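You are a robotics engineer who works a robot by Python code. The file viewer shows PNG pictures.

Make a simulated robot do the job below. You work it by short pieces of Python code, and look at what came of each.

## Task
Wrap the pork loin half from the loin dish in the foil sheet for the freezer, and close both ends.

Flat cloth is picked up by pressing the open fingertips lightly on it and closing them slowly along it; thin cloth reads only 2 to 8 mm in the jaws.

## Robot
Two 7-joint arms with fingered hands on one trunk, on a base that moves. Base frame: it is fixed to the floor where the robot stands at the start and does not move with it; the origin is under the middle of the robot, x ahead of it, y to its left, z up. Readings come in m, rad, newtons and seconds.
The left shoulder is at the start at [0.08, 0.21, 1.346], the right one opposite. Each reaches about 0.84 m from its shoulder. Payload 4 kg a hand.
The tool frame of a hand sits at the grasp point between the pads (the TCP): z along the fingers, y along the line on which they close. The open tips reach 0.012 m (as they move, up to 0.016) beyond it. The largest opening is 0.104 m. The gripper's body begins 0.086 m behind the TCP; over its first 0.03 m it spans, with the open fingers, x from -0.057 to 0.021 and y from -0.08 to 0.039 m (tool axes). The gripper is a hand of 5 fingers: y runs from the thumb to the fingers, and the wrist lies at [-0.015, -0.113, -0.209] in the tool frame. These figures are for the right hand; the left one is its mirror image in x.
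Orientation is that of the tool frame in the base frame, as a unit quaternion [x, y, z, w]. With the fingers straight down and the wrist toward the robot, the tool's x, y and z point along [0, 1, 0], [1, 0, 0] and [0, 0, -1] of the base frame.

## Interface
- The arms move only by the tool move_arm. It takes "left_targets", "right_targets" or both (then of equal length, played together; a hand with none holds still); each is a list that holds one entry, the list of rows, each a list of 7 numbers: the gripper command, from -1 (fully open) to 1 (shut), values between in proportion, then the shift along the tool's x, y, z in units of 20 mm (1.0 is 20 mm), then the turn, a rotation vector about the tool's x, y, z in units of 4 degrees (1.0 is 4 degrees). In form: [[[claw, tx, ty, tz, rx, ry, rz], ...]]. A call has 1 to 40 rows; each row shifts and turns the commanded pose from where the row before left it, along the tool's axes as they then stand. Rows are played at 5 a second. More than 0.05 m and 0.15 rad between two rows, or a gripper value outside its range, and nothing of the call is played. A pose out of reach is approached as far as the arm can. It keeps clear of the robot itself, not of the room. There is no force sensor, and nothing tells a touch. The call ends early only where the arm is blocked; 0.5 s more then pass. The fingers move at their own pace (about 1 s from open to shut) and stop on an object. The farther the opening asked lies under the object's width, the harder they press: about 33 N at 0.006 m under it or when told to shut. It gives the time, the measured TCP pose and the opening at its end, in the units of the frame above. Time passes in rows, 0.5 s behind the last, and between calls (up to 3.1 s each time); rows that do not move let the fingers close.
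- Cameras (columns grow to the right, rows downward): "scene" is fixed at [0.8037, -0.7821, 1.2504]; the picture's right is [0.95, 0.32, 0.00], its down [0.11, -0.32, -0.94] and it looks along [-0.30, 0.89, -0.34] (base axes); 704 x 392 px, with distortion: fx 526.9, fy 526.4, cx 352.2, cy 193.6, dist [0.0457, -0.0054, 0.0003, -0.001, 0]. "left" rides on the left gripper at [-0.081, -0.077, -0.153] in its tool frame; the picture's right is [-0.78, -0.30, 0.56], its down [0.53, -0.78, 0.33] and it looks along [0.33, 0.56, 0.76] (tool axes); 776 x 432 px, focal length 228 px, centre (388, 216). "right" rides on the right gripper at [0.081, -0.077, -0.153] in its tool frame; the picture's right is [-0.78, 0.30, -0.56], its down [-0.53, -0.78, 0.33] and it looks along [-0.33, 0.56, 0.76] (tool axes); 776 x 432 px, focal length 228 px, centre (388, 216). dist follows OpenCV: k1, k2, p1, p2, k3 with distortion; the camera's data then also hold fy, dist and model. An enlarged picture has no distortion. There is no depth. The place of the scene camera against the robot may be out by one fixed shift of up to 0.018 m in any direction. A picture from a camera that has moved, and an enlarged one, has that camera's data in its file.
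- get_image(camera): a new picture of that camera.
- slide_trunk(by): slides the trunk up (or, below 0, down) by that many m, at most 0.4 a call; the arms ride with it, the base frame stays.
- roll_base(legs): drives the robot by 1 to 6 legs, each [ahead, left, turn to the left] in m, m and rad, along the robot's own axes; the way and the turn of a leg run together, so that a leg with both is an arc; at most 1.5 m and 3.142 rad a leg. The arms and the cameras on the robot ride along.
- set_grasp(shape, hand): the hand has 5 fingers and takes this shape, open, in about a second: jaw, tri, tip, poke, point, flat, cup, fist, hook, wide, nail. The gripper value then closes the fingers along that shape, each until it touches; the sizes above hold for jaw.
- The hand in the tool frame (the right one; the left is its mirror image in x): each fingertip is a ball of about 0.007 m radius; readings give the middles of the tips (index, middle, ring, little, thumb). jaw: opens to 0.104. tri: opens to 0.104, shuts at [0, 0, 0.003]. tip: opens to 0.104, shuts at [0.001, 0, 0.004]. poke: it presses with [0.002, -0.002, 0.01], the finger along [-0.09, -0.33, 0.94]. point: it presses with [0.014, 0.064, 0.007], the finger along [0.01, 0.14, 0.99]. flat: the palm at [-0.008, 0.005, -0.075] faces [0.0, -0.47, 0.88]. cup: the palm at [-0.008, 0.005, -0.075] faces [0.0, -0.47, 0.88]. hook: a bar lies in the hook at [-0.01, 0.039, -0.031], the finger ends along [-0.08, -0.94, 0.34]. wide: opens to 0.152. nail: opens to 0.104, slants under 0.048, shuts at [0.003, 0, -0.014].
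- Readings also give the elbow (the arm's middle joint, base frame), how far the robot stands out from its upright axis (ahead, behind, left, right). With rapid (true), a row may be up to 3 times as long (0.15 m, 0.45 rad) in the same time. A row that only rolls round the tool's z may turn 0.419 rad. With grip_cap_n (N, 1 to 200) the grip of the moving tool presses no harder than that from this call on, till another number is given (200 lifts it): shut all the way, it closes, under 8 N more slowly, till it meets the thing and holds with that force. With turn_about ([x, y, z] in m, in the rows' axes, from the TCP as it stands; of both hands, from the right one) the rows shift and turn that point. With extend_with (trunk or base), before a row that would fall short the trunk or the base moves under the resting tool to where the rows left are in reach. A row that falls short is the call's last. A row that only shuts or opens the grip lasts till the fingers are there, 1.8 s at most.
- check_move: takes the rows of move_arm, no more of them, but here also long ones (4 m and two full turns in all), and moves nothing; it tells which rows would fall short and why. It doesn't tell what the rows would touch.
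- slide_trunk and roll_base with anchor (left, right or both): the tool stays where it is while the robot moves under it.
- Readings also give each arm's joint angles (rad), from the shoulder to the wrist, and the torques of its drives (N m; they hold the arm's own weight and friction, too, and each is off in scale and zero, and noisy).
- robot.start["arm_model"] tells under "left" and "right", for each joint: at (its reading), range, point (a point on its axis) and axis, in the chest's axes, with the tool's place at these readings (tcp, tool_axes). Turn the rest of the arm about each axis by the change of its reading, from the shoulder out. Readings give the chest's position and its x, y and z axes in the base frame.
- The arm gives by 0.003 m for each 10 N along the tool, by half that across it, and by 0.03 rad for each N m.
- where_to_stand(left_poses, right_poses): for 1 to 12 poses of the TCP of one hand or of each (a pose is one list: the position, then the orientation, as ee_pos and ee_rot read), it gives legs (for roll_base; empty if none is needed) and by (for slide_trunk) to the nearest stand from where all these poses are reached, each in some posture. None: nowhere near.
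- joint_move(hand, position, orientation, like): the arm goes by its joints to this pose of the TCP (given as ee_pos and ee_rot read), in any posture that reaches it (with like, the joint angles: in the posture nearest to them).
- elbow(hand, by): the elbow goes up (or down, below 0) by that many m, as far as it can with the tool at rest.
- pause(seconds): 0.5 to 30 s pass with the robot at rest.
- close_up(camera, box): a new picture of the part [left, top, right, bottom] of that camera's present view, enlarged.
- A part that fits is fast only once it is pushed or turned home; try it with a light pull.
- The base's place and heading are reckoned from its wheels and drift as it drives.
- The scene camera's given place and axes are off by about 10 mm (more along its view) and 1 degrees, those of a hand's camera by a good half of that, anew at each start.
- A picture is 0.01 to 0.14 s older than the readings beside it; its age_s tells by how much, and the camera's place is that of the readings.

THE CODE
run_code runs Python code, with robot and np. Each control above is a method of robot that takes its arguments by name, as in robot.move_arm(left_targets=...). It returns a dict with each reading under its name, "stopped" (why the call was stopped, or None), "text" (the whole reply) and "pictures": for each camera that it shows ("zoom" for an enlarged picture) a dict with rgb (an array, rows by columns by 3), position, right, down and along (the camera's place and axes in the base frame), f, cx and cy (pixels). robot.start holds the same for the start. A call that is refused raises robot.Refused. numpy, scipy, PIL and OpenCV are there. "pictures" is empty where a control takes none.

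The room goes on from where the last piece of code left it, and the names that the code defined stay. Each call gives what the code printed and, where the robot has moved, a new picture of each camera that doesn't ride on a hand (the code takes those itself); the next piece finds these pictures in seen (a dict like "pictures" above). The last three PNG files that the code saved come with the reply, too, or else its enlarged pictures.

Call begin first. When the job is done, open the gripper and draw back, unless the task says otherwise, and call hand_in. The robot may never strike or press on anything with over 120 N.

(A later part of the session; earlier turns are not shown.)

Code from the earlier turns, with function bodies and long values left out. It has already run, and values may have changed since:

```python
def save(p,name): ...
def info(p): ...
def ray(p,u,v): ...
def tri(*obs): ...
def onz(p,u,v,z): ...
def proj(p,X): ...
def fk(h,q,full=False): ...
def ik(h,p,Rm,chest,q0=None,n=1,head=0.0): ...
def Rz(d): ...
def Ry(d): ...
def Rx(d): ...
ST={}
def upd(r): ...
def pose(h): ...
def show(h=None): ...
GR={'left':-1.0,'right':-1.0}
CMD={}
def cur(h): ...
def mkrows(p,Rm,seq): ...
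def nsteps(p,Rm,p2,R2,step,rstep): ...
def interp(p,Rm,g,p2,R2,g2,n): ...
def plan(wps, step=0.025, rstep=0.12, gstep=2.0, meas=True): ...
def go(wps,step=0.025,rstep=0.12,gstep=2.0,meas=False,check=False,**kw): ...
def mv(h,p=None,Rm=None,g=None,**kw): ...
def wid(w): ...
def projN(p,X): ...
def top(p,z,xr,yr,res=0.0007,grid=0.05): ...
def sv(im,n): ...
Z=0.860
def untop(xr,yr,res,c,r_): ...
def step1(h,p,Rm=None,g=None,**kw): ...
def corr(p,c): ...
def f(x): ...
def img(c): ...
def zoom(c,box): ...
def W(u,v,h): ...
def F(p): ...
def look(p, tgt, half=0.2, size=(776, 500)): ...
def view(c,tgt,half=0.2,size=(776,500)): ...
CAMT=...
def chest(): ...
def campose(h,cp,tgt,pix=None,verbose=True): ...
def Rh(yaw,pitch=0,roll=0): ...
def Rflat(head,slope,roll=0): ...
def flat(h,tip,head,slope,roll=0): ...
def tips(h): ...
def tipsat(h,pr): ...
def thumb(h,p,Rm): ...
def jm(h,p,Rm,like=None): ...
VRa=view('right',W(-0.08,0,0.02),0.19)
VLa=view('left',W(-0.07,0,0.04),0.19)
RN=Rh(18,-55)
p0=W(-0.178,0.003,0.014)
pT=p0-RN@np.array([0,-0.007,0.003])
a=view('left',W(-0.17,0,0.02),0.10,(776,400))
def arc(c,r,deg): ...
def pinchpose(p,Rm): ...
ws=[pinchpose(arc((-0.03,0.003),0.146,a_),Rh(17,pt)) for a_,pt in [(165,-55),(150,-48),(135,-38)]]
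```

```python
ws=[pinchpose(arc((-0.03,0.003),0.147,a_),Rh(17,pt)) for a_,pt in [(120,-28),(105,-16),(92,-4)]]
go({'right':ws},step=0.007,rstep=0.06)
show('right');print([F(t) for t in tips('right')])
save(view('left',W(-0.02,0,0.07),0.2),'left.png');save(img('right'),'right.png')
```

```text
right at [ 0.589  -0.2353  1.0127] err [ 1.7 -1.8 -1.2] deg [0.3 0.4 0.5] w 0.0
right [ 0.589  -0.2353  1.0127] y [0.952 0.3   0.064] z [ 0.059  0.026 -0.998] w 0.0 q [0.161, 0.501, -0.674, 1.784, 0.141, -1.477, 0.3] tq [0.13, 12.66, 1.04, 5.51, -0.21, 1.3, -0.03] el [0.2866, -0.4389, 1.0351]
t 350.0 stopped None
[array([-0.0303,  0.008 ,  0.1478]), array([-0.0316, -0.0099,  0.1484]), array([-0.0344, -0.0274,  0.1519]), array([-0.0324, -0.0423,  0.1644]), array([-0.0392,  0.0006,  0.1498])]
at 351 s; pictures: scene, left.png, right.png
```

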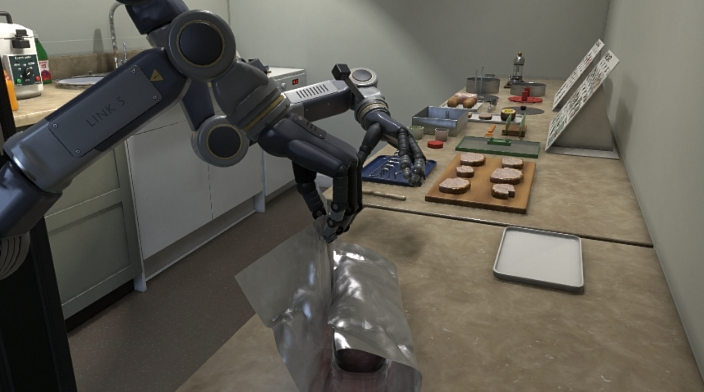

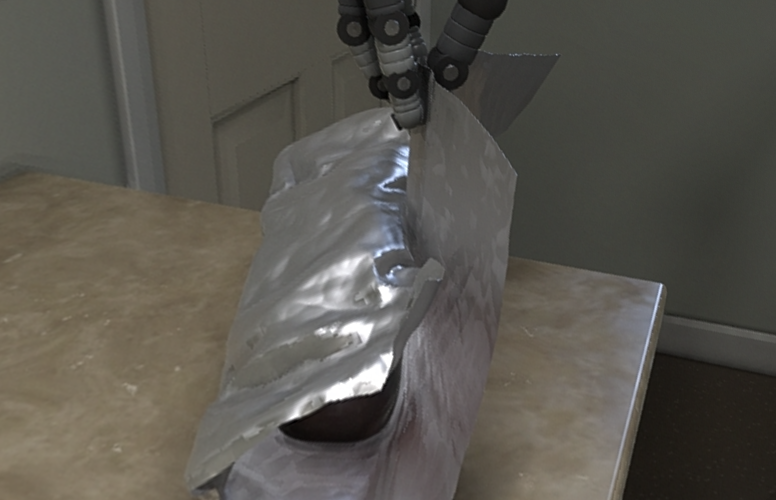

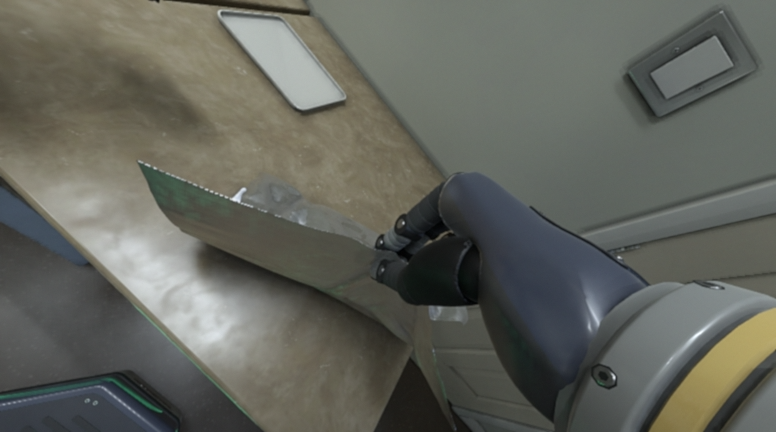

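```python
ws=[pinchpose(arc((-0.028,0.058),0.091,a_),Rh(17,pt)) for a_,pt in [(75,4),(58,10),(42,16)]]
go({'right':ws},step=0.006,rstep=0.06)
show('right');print([F(t) for t in tips('right')])
save(view('left',W(0.0,0,0.07),0.2),'left.png');save(img('right'),'right.png')
```

```text
right at [ 0.6596 -0.2115  0.9819] err [-0.5 -0.3 -0.8] deg [ 0.2  0.1 -0.2] w 0.0
right [ 0.6596 -0.2115  0.9819] y [ 0.92   0.279 -0.277] z [-0.266 -0.076 -0.961] w 0.0 q [-0.051, 0.915, -0.599, 1.089, 0.38, -1.518, 0.29] tq [0.65, 21.67, 1.62, 4.55, -0.11, 0.97, -0.13] el [0.3854, -0.4076, 1.1074]
t 358.0 stopped None
[array([0.0423, 0.0101, 0.1159]), array([ 0.0412, -0.0078,  0.117 ]), array([ 0.0396, -0.0253,  0.1213]), array([ 0.0456, -0.0402,  0.1325]), array([0.0346, 0.0028, 0.1208])]
at 359 s; pictures: scene, left.png, right.png
```

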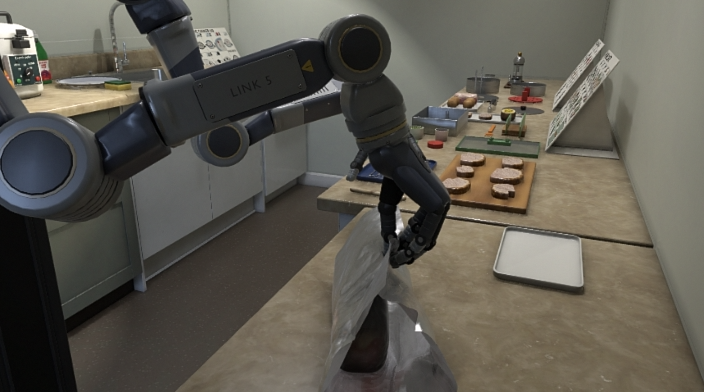

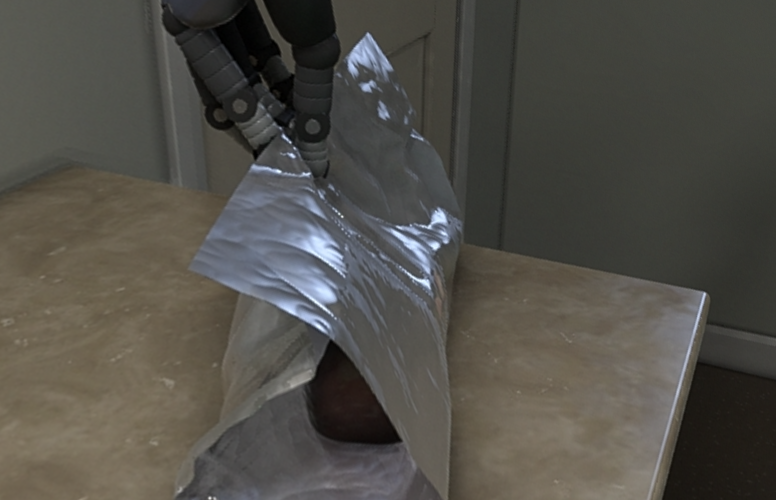

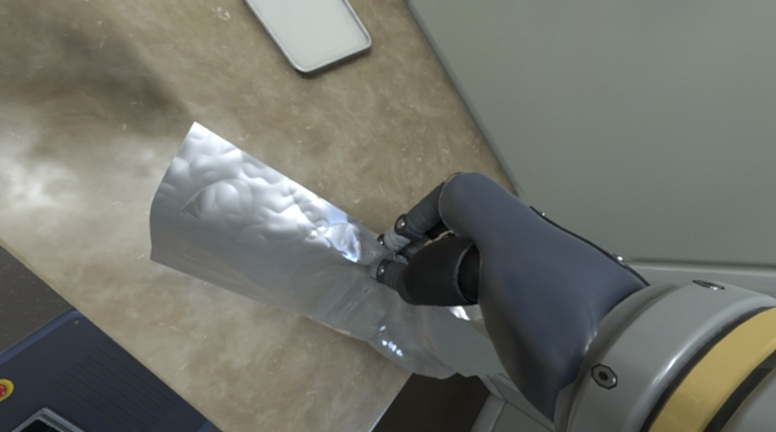

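```python
save(zoom('scene',[270,190,520,392]),'zs.png')
a=view('left',W(0.0,0,0.05),0.14)
o=campose('left',[0.60,0.12,1.03],W(0.02,0,0.05),pix=(560,200),verbose=False)
for t in o[:6]:
    print(round(t[0],2),t[1],t[2],'rightz',round((t[3]@CAMT['left'][1])[2],2),t[4].round(2))
save(a,'left.png')
```

```text
0.82 240 [0.608  0.022  0.8681] rightz 0.51 [ 0.31  0.6   0.39  0.74  0.72 -1.53 -0.24]
0.88 225 [0.5774 0.0166 0.8729] rightz 0.55 [ 0.28  0.52  0.4   0.89  0.65 -1.64  0.05]
0.91 255 [0.6392 0.0247 0.871 ] rightz 0.41 [ 0.34  0.69  0.39  0.57  0.79 -1.45 -0.54]
1.11 210 [0.5495 0.0089 0.8851] rightz 0.55 [ 0.24  0.47  0.42  1.02  0.6  -1.77  0.33]
1.15 270 [0.6688 0.0246 0.8815] rightz 0.27 [ 0.37  0.8   0.39  0.38  0.87 -1.39 -0.85]
1.93 195 [ 0.5261 -0.0006  0.9039] rightz 0.49 [ 0.2   0.43  0.45  1.13  0.57 -1.91  0.61]
at 362 s; pictures: zs.png, left.png
```

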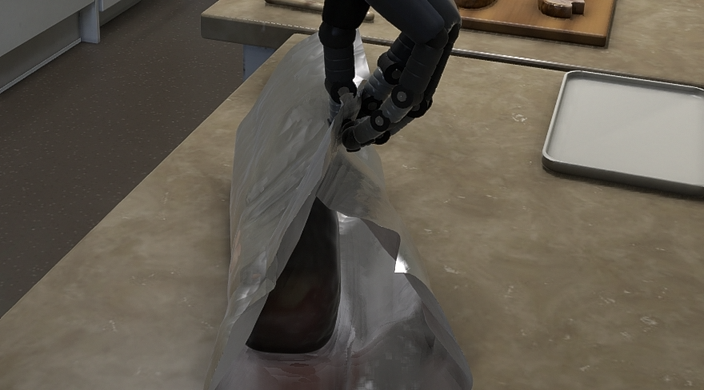

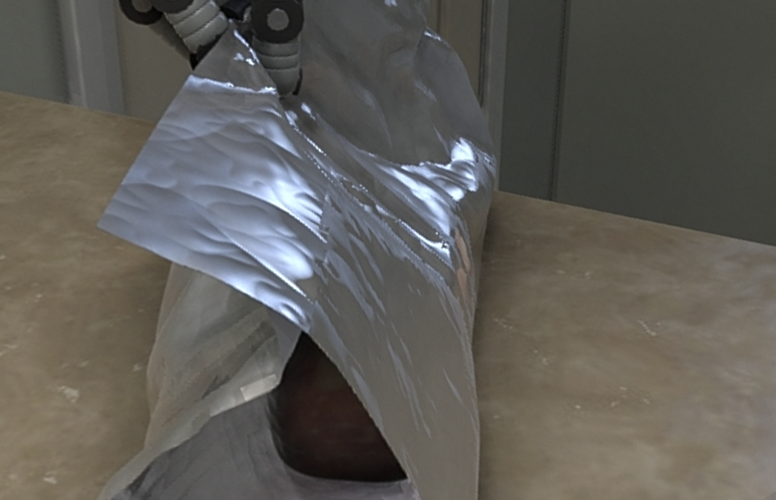

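```python
ws=[pinchpose(arc((-0.028,0.058),0.090,a_),Rh(17,pt)) for a_,pt in [(58,10),(75,4)]]+[pinchpose(arc((-0.03,0.003),0.145,a_),Rh(17,pt)) for a_,pt in [(92,-4),(105,-16),(120,-28),(138,-40)]]
go({'right':ws},step=0.007,rstep=0.06)
show('right');print([F(t) for t in tips('right')])
save(view('left',W(-0.02,0,0.05),0.2),'left.png');save(zoom('scene',[220,190,520,392]),'zs.png')
```

```text
right at [ 0.4876 -0.2649  0.9628] err [ 0.7 -0.7 -0.3] deg [0.4 0.2 0.3] w 0.0
right [ 0.4876 -0.2649  0.9628] y [0.733 0.224 0.642] z [ 0.612  0.196 -0.766] w 0.0 q [-0.019, -0.536, -0.248, 2.005, 0.29, -0.152, -0.419] tq [0.77, -1.11, -1.69, 7.19, 0.0, 1.72, -0.06] el [-0.0122, -0.4164, 1.0559]
t 370.6 stopped None
[array([-0.1338,  0.0093,  0.1012]), array([-0.1354, -0.0075,  0.1007]), array([-0.1397, -0.0261,  0.1019]), array([-0.1456, -0.041 ,  0.1131]), array([-0.1421,  0.002 ,  0.0975])]
at 372 s; pictures: scene, left.png, zs.png
```

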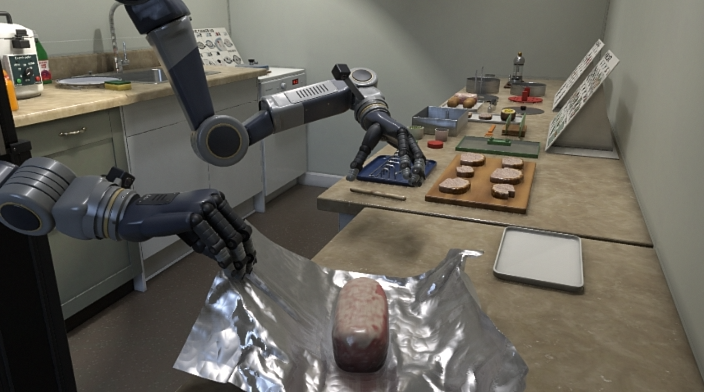

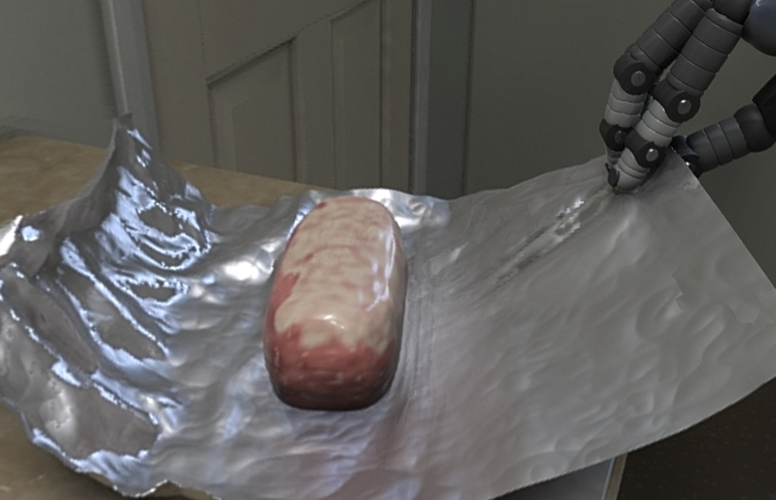

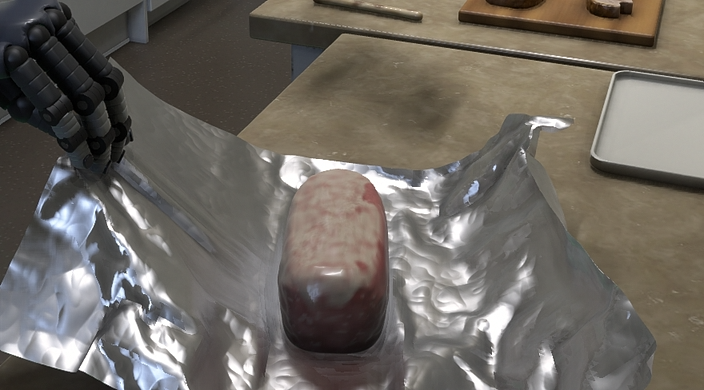

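```python
VL=view('left',W(-0.02,0,0.05),0.2);zs=zoom('scene',[220,190,520,392])
print('loin ends',F(onz(VL,335,410,Z+.004)),F(onz(zs,335,352,Z+.004)))
ws=[pinchpose(arc((-0.03,0.003),0.146,a_),Rh(17,pt)) for a_,pt in [(120,-28),(105,-16),(92,-4)]]
ws+=[pinchpose(arc((-0.026,0.055),0.092,a_),Rh(17,pt)) for a_,pt in [(75,4),(58,10),(42,16),(25,20),(10,22)]]
go({'right':ws},step=0.007,rstep=0.06)
show('right');print([F(t) for t in tips('right')])
save(view('left',W(0.02,0,0.05),0.2),'left.png');save(zoom('scene',[270,190,570,392]),'zs.png')
```

```text
loin ends [0.0012 0.0729 0.004 ] [ 0.0019 -0.0687  0.004 ]
right at [ 0.6844 -0.2038  0.9331] err [ 0.1  0.  -1.6] deg [ 0.2 -0.   0.3] w 0.0
right [ 0.6844 -0.2038  0.9331] y [ 0.886  0.277 -0.373] z [-0.357 -0.108 -0.928] w 0.0 q [-0.134, 1.042, -0.651, 0.689, 0.494, -1.358, 0.232] tq [0.83, 22.19, 0.95, 5.25, -0.11, 0.72, 0.01] el [0.4058, -0.3868, 1.1399]
t 384.3 stopped None
[array([0.0676, 0.0102, 0.0669]), array([ 0.067 , -0.0069,  0.0673]), array([ 0.0657, -0.0252,  0.0726]), array([ 0.0729, -0.04  ,  0.0831]), array([0.0612, 0.0029, 0.0724])]
at 386 s; pictures: scene, left.png, zs.png
```

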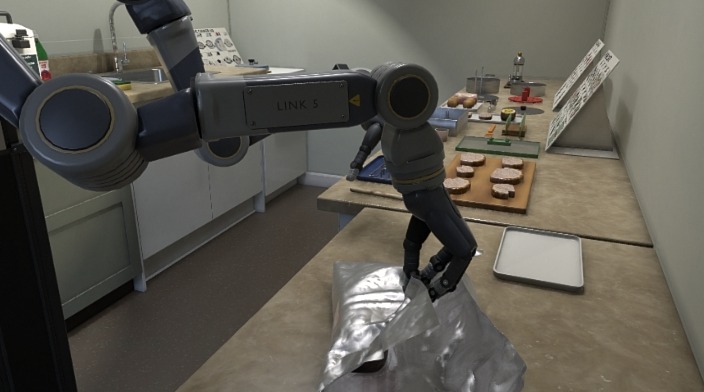

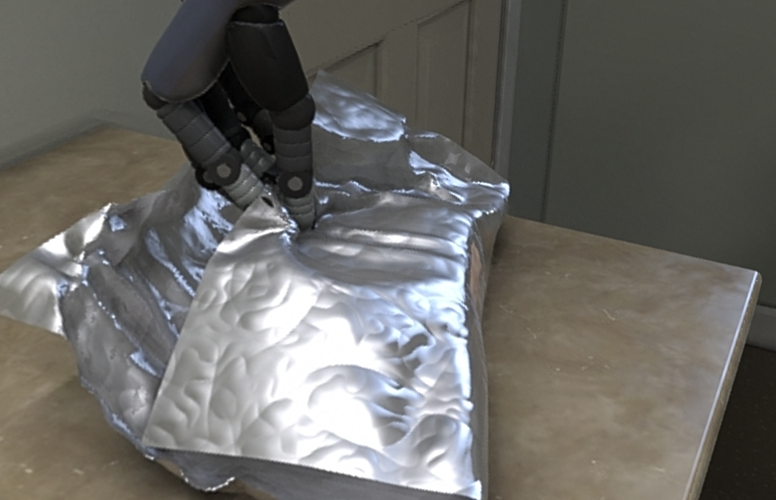

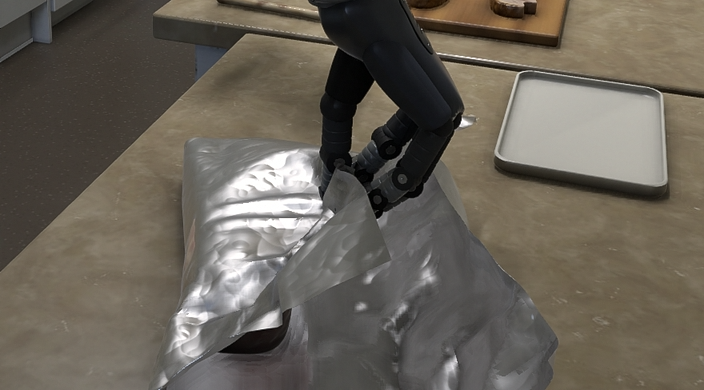

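```python
ws=[pinchpose(W(u_,0.003,h_),Rh(17,pt)) for u_,h_,pt in [(0.064,0.052,22),(0.058,0.036,22),(0.050,0.024,22)]]
go({'right':ws},step=0.005,rstep=0.06)
show('right');print([F(t) for t in tips('right')])
save(view('left',W(0.02,0,0.05),0.2),'left.png');save(zoom('scene',[270,190,570,392]),'zs.png');save(view('right',W(0.02,0.05,0.04),0.14),'right.png')
```

```text
right at [ 0.6699 -0.208   0.8886] err [-0.5  0.1  0.9] deg [ 0.3 -0.1  0.3] w 0.0
right [ 0.6699 -0.208   0.8886] y [ 0.886  0.279 -0.372] z [-0.356 -0.107 -0.928] w 0.0 q [-0.112, 0.958, -0.698, 0.698, 0.494, -1.271, 0.246] tq [0.44, 17.17, 0.24, 2.7, -0.12, 0.24, -0.1] el [0.3943, -0.3936, 1.1199]
t 390.1 stopped None
[array([0.0525, 0.0104, 0.0224]), array([ 0.0519, -0.0067,  0.0227]), array([ 0.0506, -0.025 ,  0.0281]), array([ 0.0579, -0.0398,  0.0386]), array([0.0461, 0.0031, 0.0279])]
at 392 s; pictures: scene, left.png, zs.png, right.png
```

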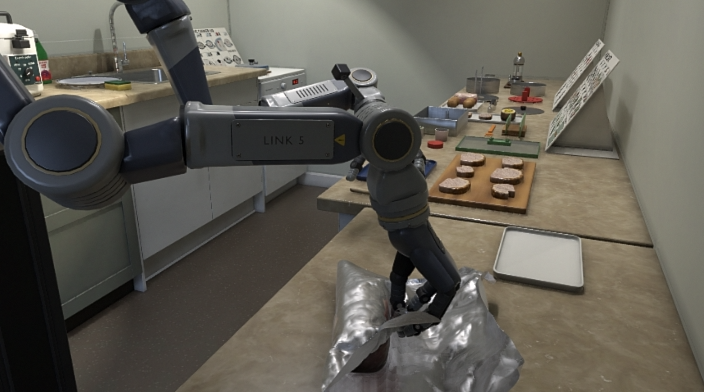

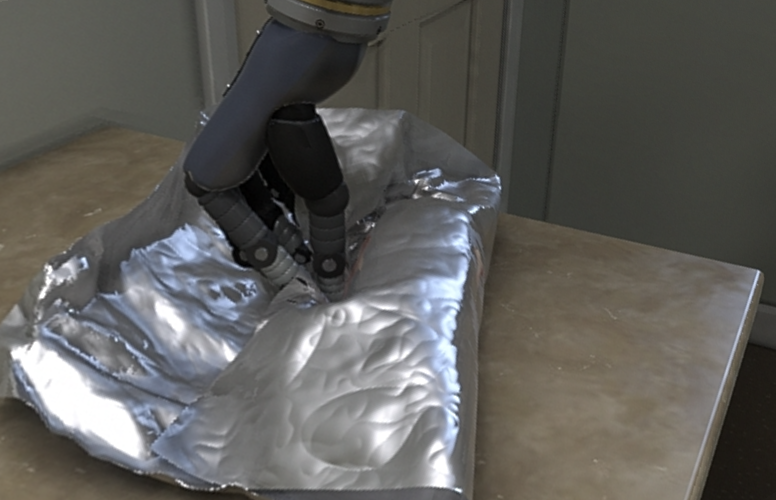

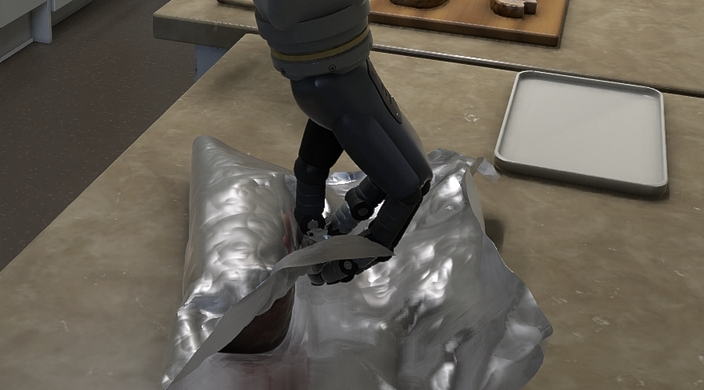

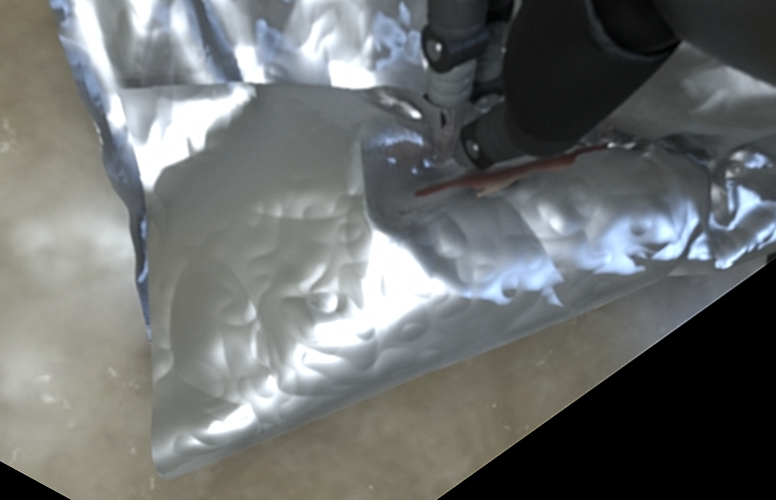

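```python
RQ=Rh(17,20)
go({'right':[pinchpose(W(0.051,0.003,0.030),RQ)]},step=0.004)
pth=W(0.047,0.003,0.034)
mv('right',pth-RQ@np.array([0,-0.026,0.003])+[0,0,0.004],Rh(17,12),g=wid(0.038),gstep=0.15,rstep=0.03)
show('right');print([F(t) for t in tips('right')])
save(view('left',W(0.03,0,0.05),0.16),'left.png');save(zoom('scene',[270,190,570,392]),'zs.png');save(view('right',W(0.04,0.03,0.04),0.12),'right.png')
```

```text
right at [ 0.6716 -0.2083  0.8912] err [ 0.4 -0.5 -2.6] deg [0.1 0.1 0.2] w 0.0
right at [ 0.6921 -0.2017  0.8902] err [ 1.7  0.2 -1.7] deg [0.3 0.2 0.3] w 0.0363
right [ 0.6921 -0.2017  0.8902] y [ 0.933  0.292 -0.21 ] z [-0.202 -0.056 -0.978] w 0.0363 q [-0.068, 0.887, -0.712, 0.819, 0.415, -1.145, 0.288] tq [0.61, 20.07, 1.19, 5.36, -0.16, 0.82, -0.01] el [0.3786, -0.4077, 1.1061]
t 396.8 stopped None
[array([0.0985, 0.0083, 0.0208]), array([ 0.0987, -0.0077,  0.0206]), array([ 0.0995, -0.0242,  0.0243]), array([ 0.1043, -0.0408,  0.0348]), array([0.0486, 0.0029, 0.0324])]
at 399 s; pictures: scene, left.png, zs.png, right.png
```

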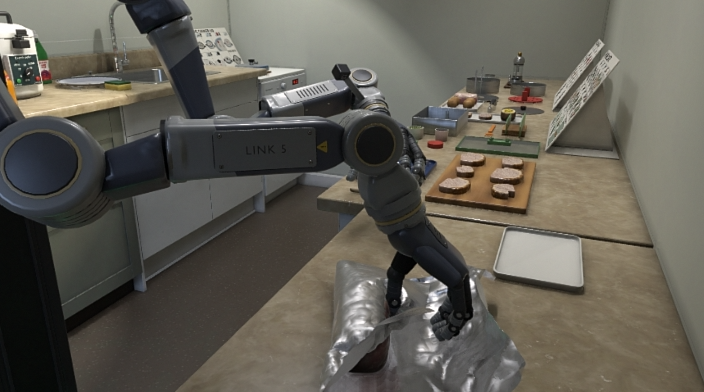

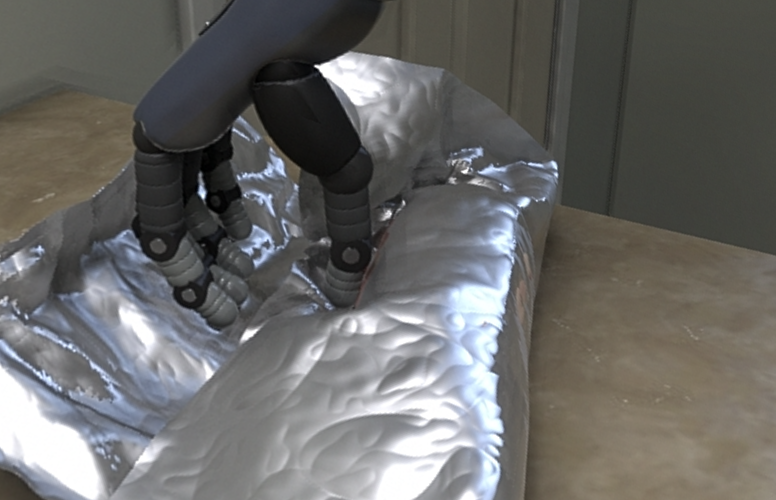

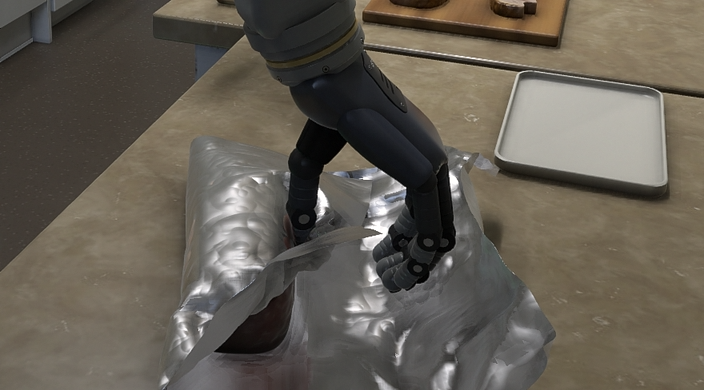

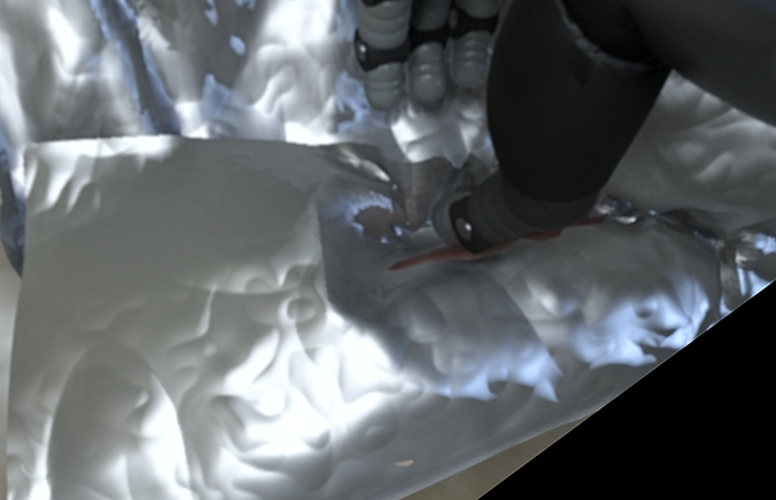

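```python
ws=[thumb('right',W(0.050,0.003,0.020),Rh(17,6)),thumb('right',W(0.053,0.003,0.0125),Rh(17,0))]
go({'right':ws},step=0.004,rstep=0.04)
show('right');print([F(t) for t in tips('right')])
a=view('left',W(0.03,0,0.05),0.16)
ws=[thumb('right',W(0.066,0.003,0.0125),Rh(17,0)),thumb('right',W(0.085,0.003,0.03),Rh(17,0)),thumb('right',W(0.085,0.003,0.06),Rh(17,0))]
go({'right':ws},step=0.006,rstep=0.04)
sv(np.vstack([a['rgb'],view('left',W(0.03,0,0.05),0.16)['rgb']]),'left.png');save(zoom('scene',[270,190,570,392]),'zs.png');save(view('right',W(0.04,0.03,0.04),0.14),'right.png')
```

```text
right at [ 0.6951 -0.1999  0.8752] err [-1.1  0.6 -0.5] deg [ 0.5  0.2 -0. ] w 0.0358
right [ 0.6951 -0.1999  0.8752] y [ 0.956  0.292 -0.002] z [-0.004  0.008 -1.   ] w 0.0358 q [0.007, 0.728, -0.744, 0.974, 0.262, -0.939, 0.36] tq [-0.37, 17.37, 1.09, 4.81, -0.09, 0.88, -0.08] el [0.3425, -0.4243, 1.071]
t 402.4 stopped None
[array([0.1033, 0.009 , 0.0111]), array([ 0.1035, -0.007 ,  0.0109]), array([ 0.1046, -0.0235,  0.0147]), array([ 0.1057, -0.0402,  0.0258]), array([0.0505, 0.0034, 0.0109])]
right at [ 0.7273 -0.1898  0.923 ] err [-0.9  0.4 -1.3] deg [ 0.5  0.2 -0. ] w 0.0387
at 409 s; pictures: scene, left.png, zs.png, right.png
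```

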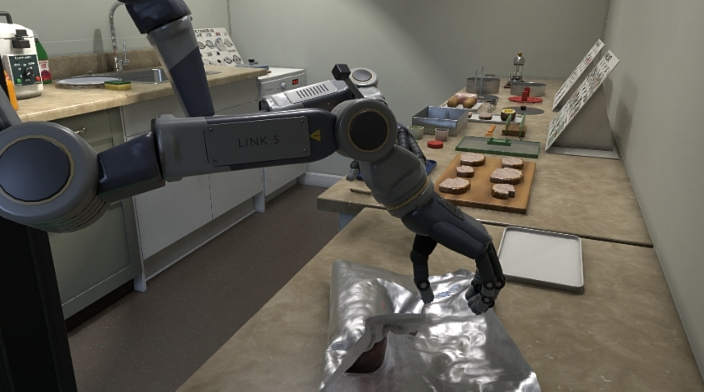

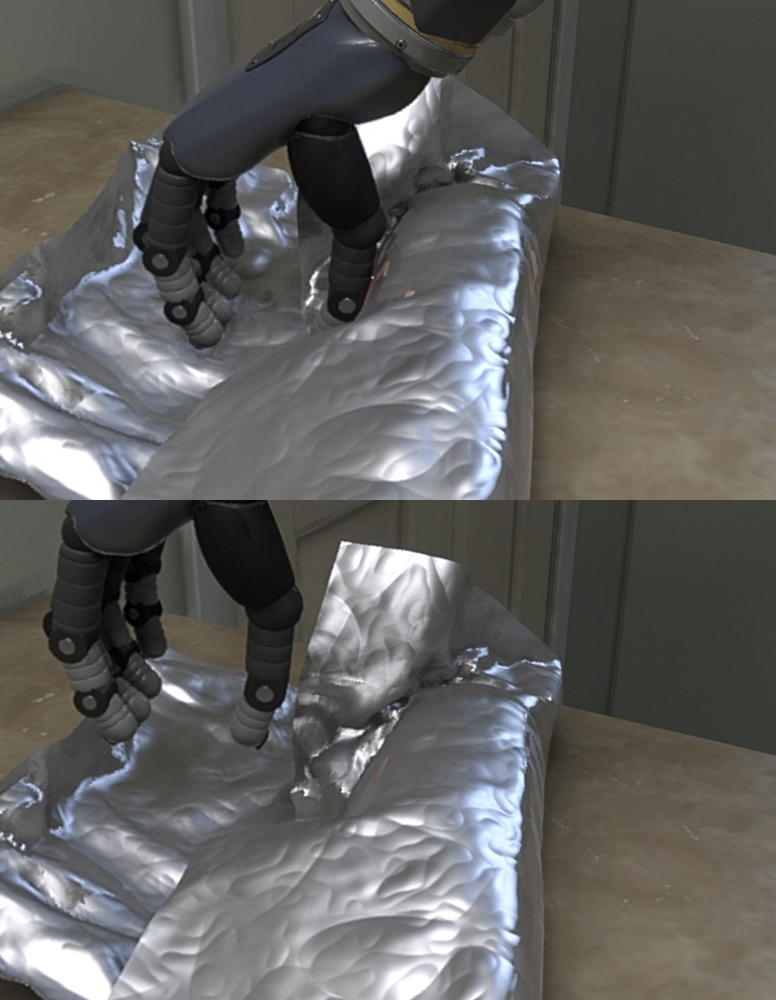

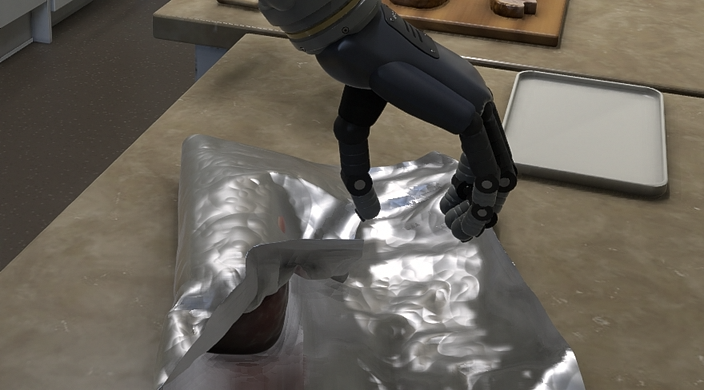

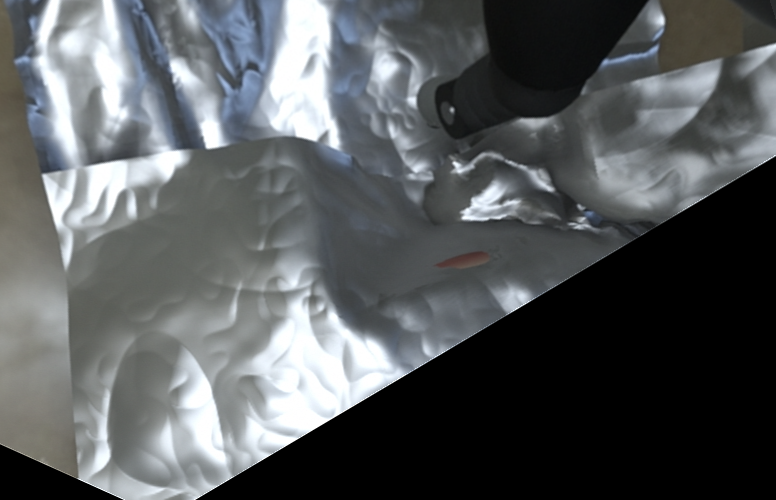

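```python
go({'right':[(W(0.11,0.01,0.19),Rh(17,0)),([0.62,-0.50,1.06],Rh(35,0,20))]},meas=True)
show('right')
VRa=view('right',W(0.06,-0.03,0.04),0.2);VLa=view('left',W(0.06,0,0.05),0.22);zs=zoom('scene',[290,220,570,392])
save(VRa,'right.png');save(VLa,'left.png');save(zs,'zs.png')
```

```text
right at [ 0.6203 -0.4998  1.063 ] err [0.3 0.2 3. ] deg [-0.1 -0.2  0.1] w 0.0387
right [ 0.6203 -0.4998  1.063 ] y [0.818 0.575 0.002] z [-0.193  0.278 -0.941] w 0.0387 q [0.71, 0.909, -0.389, 1.175, 1.058, -1.765, -0.571] tq [0.09, 19.41, 1.17, 4.71, 0.51, 0.69, -0.03] el [0.3221, -0.5605, 1.106]
t 415.2 stopped None
at 417 s; pictures: scene, right.png, left.png, zs.png
```

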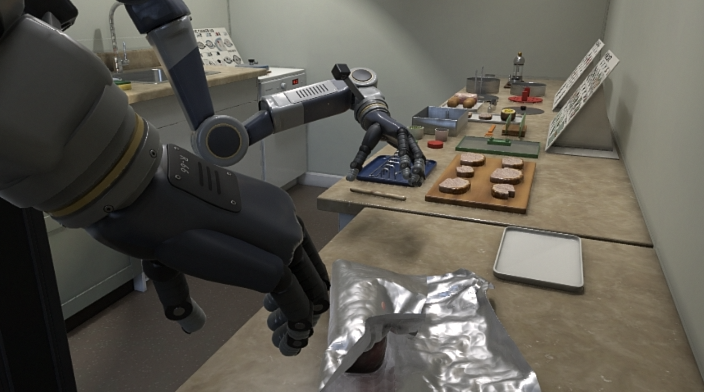

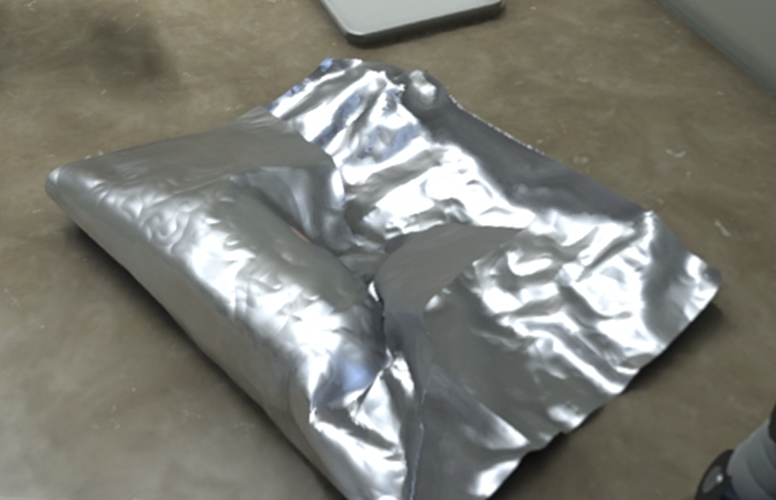

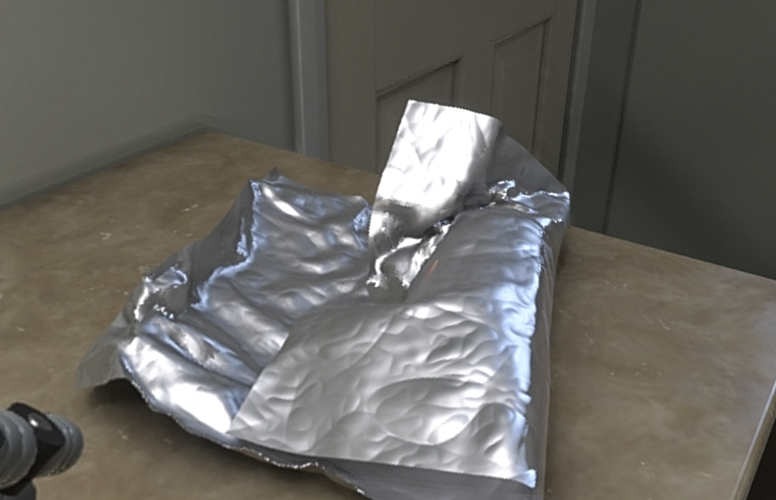

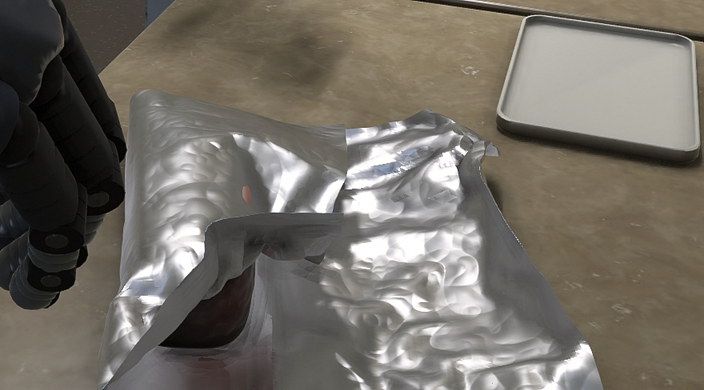

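```python
def T(n,*o):
    X,e=tri(*o);print(n,F(X),e);return X
T('wing corner',(VRa,525,229),(VLa,409,100),(zs,358,214))
T('wing kink',(VRa,424,307),(VLa,501,122),(zs,207,229))
T('left corner',(VRa,266,108),(VLa,226,433),(zs,346,128))
T('left shoulder',(VRa,48,180),(VLa,534,480),(zs,135,95))
T('edge left high',(VRa,331,155),(VLa,305,312),(zs,346,176))
T('far flap R corner',(VRa,721,280),(VLa,276,170))
T('far edge kink',(VRa,652,212),(VLa,250,181),(zs,585,342))
T('far edge bump',(VRa,428,72),(VLa,147,275),(zs,484,143))
T('far L fold',(VRa,330,60),(VLa,124,378),(zs,425,112))
print('near side base',F(onz(VLa,548,480,Z+.015)),F(onz(zs,120,290,Z+.015)), 'loin end',F(onz(zs,205,349,Z+.004)))
```

```text
wing corner [ 0.0719 -0.105   0.103 ] [0.0018, 0.001, 0.0008]
wing kink [ 0.0098 -0.1037  0.095 ] [0.0021, 0.0022, 0.004]
left corner [0.1009 0.133  0.02  ] [0.0022, 0.0015, 0.0031]
left shoulder [-0.039   0.1454  0.0353] [0.0011, 0.0024, 0.0014]
edge left high [0.0905 0.0514 0.0345] [0.0015, 0.002, 0.0033]
far flap R corner [ 0.1872 -0.1524  0.0224] [0.0016, 0.0016]
far edge kink [ 0.1852 -0.1022  0.036 ] [0.0026, 0.0025, 0.004]
far edge bump [0.1738 0.0602 0.0507] [0.0028, 0.0034, 0.005]
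far L fold [0.1514 0.1274 0.0364] [0.0022, 0.003, 0.0044]
near side base [-0.0422  0.1224  0.015 ] [-0.0381 -0.0392  0.015 ] loin end [ 0.0063 -0.0711  0.004 ]
at 417 s; pictures: none, as the robot has not moved
```

```python
r=upd(robot.roll_base(legs=[[0.135,0,0]],anchor='both'));print(r['stopped'],chest());CMD.clear()
r=upd(robot.slide_trunk(by=-0.03,anchor='both'));print(r['stopped'],chest());show()
r=upd(robot.set_grasp(shape='flat',hand='right'));GR['right']=-1
ws=[flat('right',W(0.045,-0.055,0.15),100,48),flat('right',W(0.048,-0.055,0.075),100,48),flat('right',W(0.055,-0.10,0.055),100,38),flat('right',W(0.06,-0.115,0.025),100,25)]
q=ST['right_joint angles']
for p,Rm in ws:
    e,q=ik('right',p,Rm,chest(),q);print(round(e,4),q.round(2))
VLa=view('left',W(0.06,0,0.05),0.22);save(VLa,'left.png')
```

```text
None [ 0.2127 -0.1979  1.3053]
None [ 0.2115 -0.1979  1.277 ]
left [0.561  0.0684 0.9808] y [ 0.948 -0.254  0.19 ] z [-0.043 -0.696 -0.717] w 0.0973 q [0.733, 0.15, 0.239, 1.778, 1.161, -2.012, -0.527] tq [-0.47, 8.01, 0.18, 3.8, 1.63, 0.24, -0.04] el [0.3117, 0.0252, 0.9773]
right [ 0.617  -0.5012  1.0614] y [0.821 0.571 0.002] z [-0.193  0.281 -0.94 ] w 0.0387 q [1.023, 0.702, -0.466, 1.712, 1.213, -2.012, -0.394] tq [0.18, 13.59, 1.15, 3.32, 0.42, 0.88, -0.04] el [0.3727, -0.5645, 1.036]
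t 423.5 stopped None
0.0 [ 0.52  1.   -0.86  1.45  1.12 -1.96 -1.1 ]
0.0 [ 0.55  0.87 -0.95  1.39  1.01 -1.81 -1.21]
0.0 [ 0.63  0.85 -0.88  1.17  1.11 -1.73 -1.49]
0.0 [ 0.6   0.84 -0.79  0.82  1.24 -1.66 -1.79]
at 425 s; pictures: scene, left.png
```

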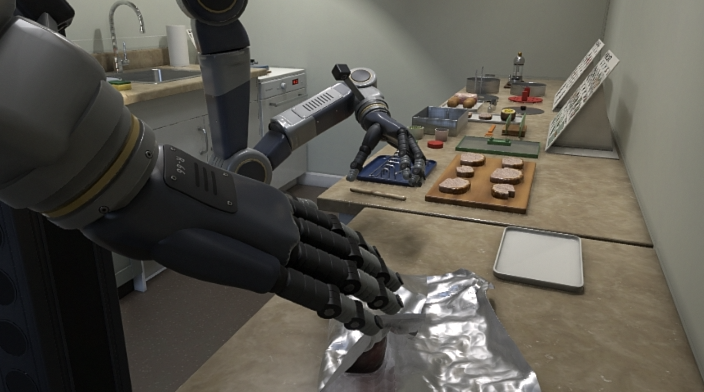

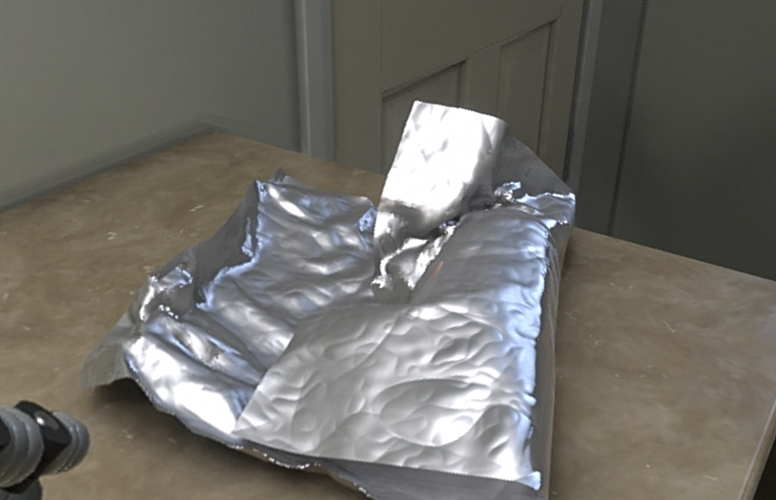

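```python
go({'right':[flat('right',W(0.045,-0.09,0.18),85,45),ws[0]]},meas=True,step=0.02)
go({'right':ws[1:3]},meas=True,step=0.007,rstep=0.05)
a=view('left',W(0.04,-0.05,0.05),0.16,(776,450))
go({'right':ws[3:]},step=0.006,rstep=0.05)
show('right');print([F(t) for t in tips('right')])
b=view('left',W(0.04,-0.05,0.05),0.16,(776,450));sv(np.vstack([a['rgb'],b['rgb']]),'left.png');save(view('right',W(0.02,-0.1,0.03),0.12),'right.png')
```

```text
right at [ 0.6892 -0.3726  1.0289] err [-0.2 -0.1  1.1] deg [ 0.  -0.1 -0.1] w 0.096
right at [ 0.7132 -0.4148  0.9125] err [ 0.8 -0.8 -1.5] deg [-0.1 -0.4  0.4] w 0.096
right at [ 0.723  -0.4241  0.8582] err [ 2.  -0.1 -1.5] deg [-0.1  0.1  0.4] w 0.096
right [ 0.723  -0.4241  0.8582] y [-0.181  0.982  0.05 ] z [-0.011  0.049 -0.999] w 0.096 q [0.686, 0.941, -1.124, 0.84, 1.513, -1.548, -1.756] tq [0.56, 18.79, 2.42, 3.8, 0.64, -0.15, 0.0] el [0.4592, -0.5762, 1.0927]
t 438.4 stopped None
[array([ 0.0377, -0.124 ,  0.027 ]), array([ 0.0615, -0.1158,  0.0229]), array([ 0.0826, -0.1265,  0.0275]), array([ 0.1024, -0.1516,  0.0379]), array([ 0.004 , -0.1607,  0.0478])]
at 441 s; pictures: scene, left.png, right.png
```

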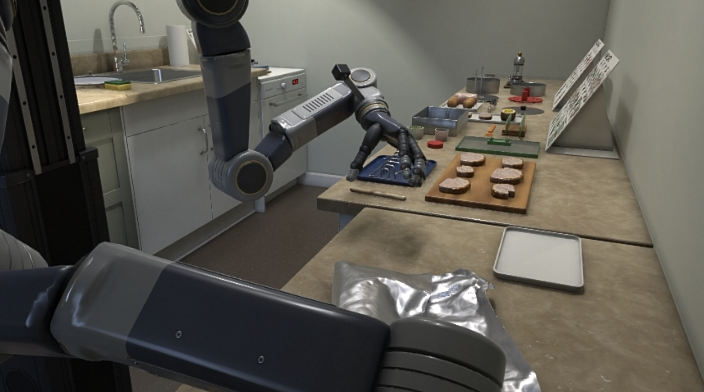

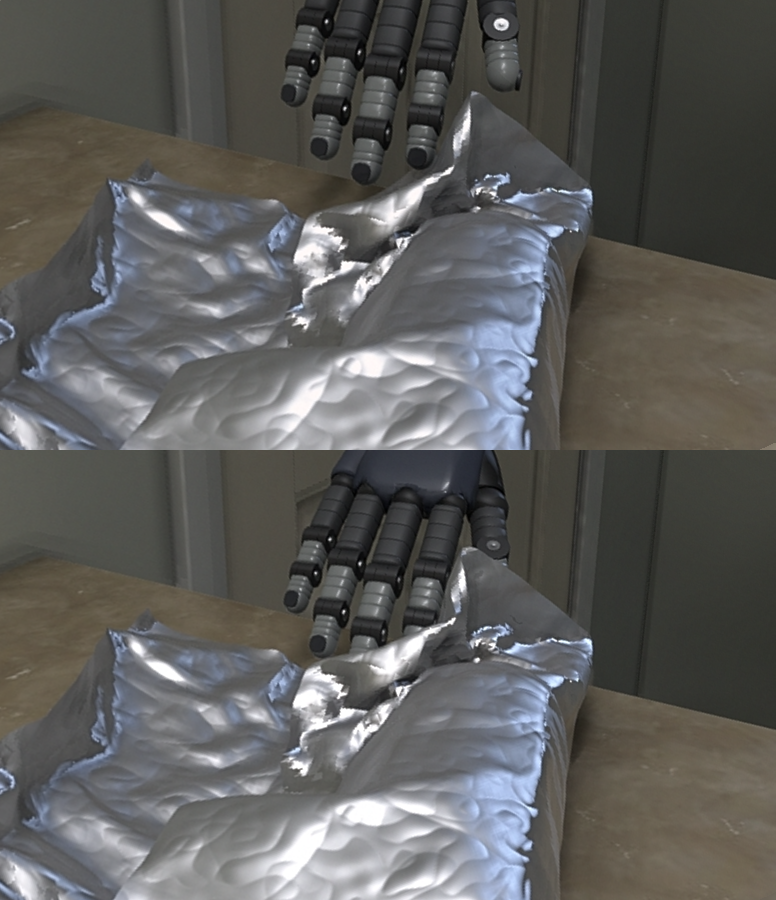

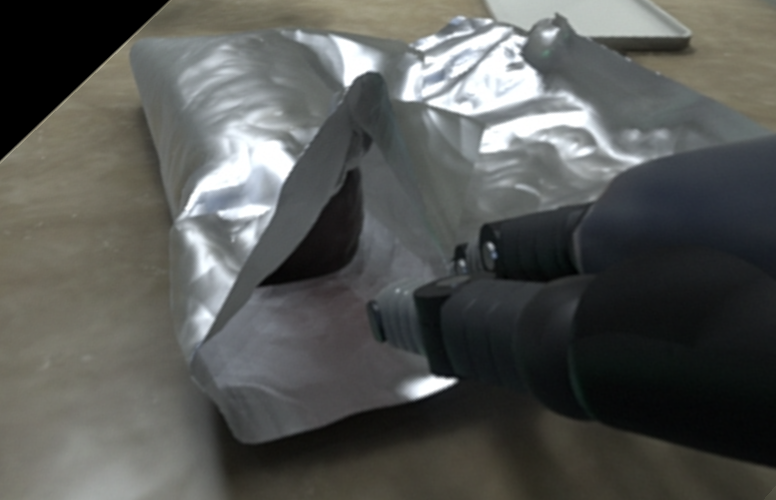

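```python
go({'right':[flat('right',W(0.062,-0.125,0.06),100,35),flat('right',W(0.05,-0.12,0.14),100,45),flat('right',W(0.008,-0.055,0.14),100,50)]},meas=True,step=0.012)
a=view('left',W(0.03,-0.05,0.05),0.16,(776,450))
go({'right':[flat('right',W(0.008,-0.058,0.074),100,50),flat('right',W(0.008,-0.088,0.068),100,40),flat('right',W(0.008,-0.100,0.052),100,22)]},step=0.006,rstep=0.05)
show('right');print([F(t) for t in tips('right')])
b=view('left',W(0.03,-0.05,0.05),0.16,(776,450));sv(np.vstack([a['rgb'],b['rgb']]),'left.png');save(view('right',W(0.0,-0.1,0.03),0.12),'right.png')
```

```text
right at [ 0.6546 -0.3809  1.0229] err [0.7 1.7 1.4] deg [ 0.1  0.2 -0.2] w 0.096
right at [ 0.667  -0.4252  0.8826] err [ 0.3 -1.8  1.4] deg [-0.  -0.1 -0.2] w 0.096
right [ 0.667  -0.4252  0.8826] y [-0.169  0.98   0.104] z [-0.017  0.103 -0.995] w 0.096 q [0.93, 0.843, -1.199, 1.162, 1.517, -1.609, -1.642] tq [-0.42, 15.64, 3.03, 3.47, 0.8, -0.16, -0.1] el [0.4014, -0.5968, 1.0704]
t 454.9 stopped None
[array([-0.0154, -0.1103,  0.0564]), array([ 0.0086, -0.1022,  0.053 ]), array([ 0.0295, -0.1134,  0.0571]), array([ 0.049 , -0.1393,  0.0664]), array([-0.0497, -0.1476,  0.075 ])]
at 457 s; pictures: scene, left.png, right.png
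```

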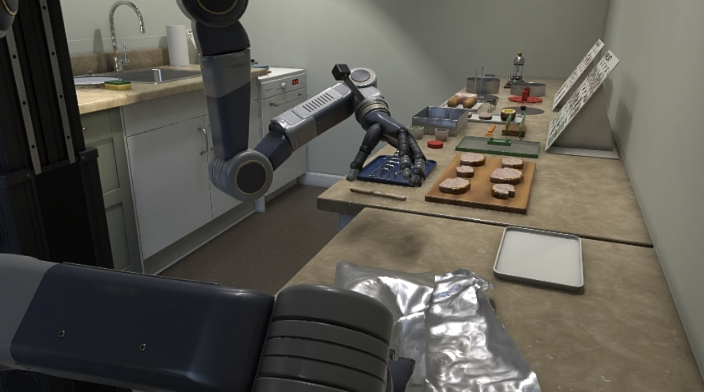

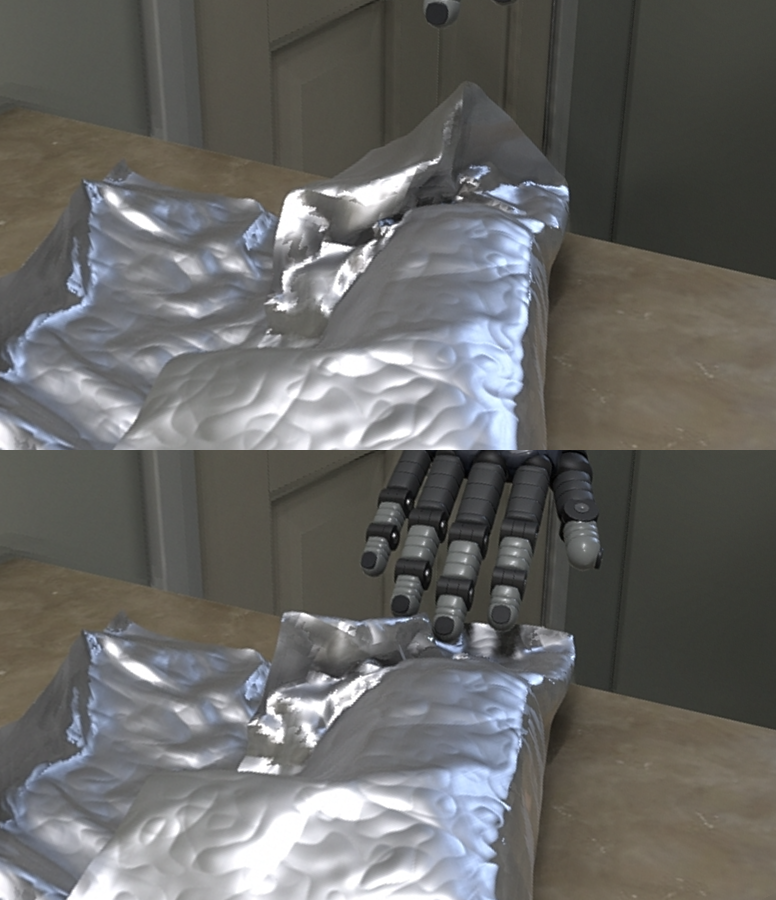

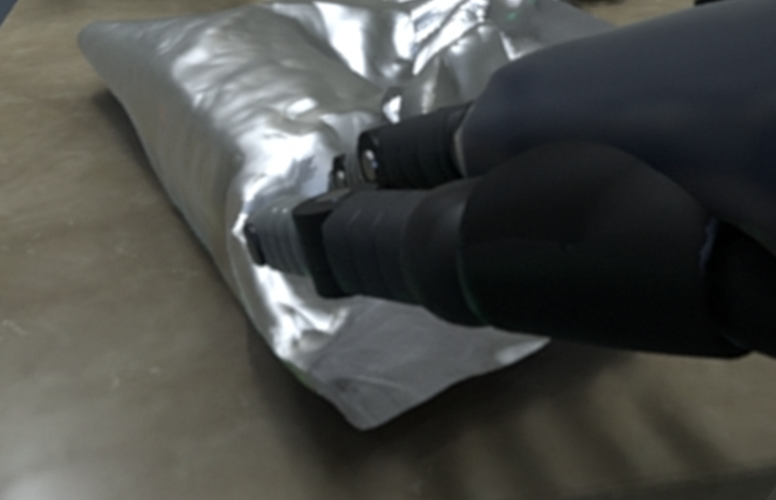

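```python
go({'right':[flat('right',W(0.015,-0.10,0.085),100,22),flat('right',W(0.056,-0.035,0.09),104,14,25)]},meas=True,step=0.01)
go({'right':[flat('right',W(0.058,-0.035,0.05),105,10,35),flat('right',W(0.056,-0.035,0.030),105,8,42)]},step=0.005,rstep=0.05)
show('right');print([F(t) for t in tips('right')])
a=view('left',W(0.03,-0.05,0.05),0.16,(776,450))
go({'right':[flat('right',W(0.07,-0.04,0.06),104,12,35),flat('right',W(0.07,-0.08,0.14),95,25,10),flat('right',W(0.03,-0.16,0.16),80,35,0)]},step=0.012)
b=view('left',W(0.03,-0.05,0.05),0.16,(776,450));sv(np.vstack([a['rgb'],b['rgb']]),'left.png');save(view('right',W(0.04,-0.05,0.03),0.18),'right.png')
```

```text
right at [ 0.6716 -0.3437  0.9155] err [-0.6  1.7  0.1] deg [ 0.  -0.1 -0.3] w 0.096
right at [ 0.6571 -0.3425  0.8571] err [-0.9  1.1 -1.9] deg [ 0.2 -0.1 -0.1] w 0.096
right [ 0.6571 -0.3425  0.8571] y [0.066 0.972 0.226] z [-0.666  0.211 -0.716] w 0.096 q [0.199, 1.026, -1.068, 0.068, 1.829, -1.876, -1.555] tq [0.24, 20.37, -0.07, 1.71, 0.4, -0.92, -0.14] el [0.532, -0.4789, 1.1087]
t 465.8 stopped None
[array([ 0.0382, -0.0423,  0.0444]), array([ 0.0556, -0.034 ,  0.0278]), array([ 0.0721, -0.0459,  0.0149]), array([ 0.0877, -0.0733,  0.0039]), array([ 0.0155, -0.084 ,  0.0706])]
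right at [ 0.6675 -0.4734  1.0116] err [-1.   1.5 -1.7] deg [0.1 0.3 0.1] w 0.096
at 474 s; pictures: scene, left.png, right.png
```

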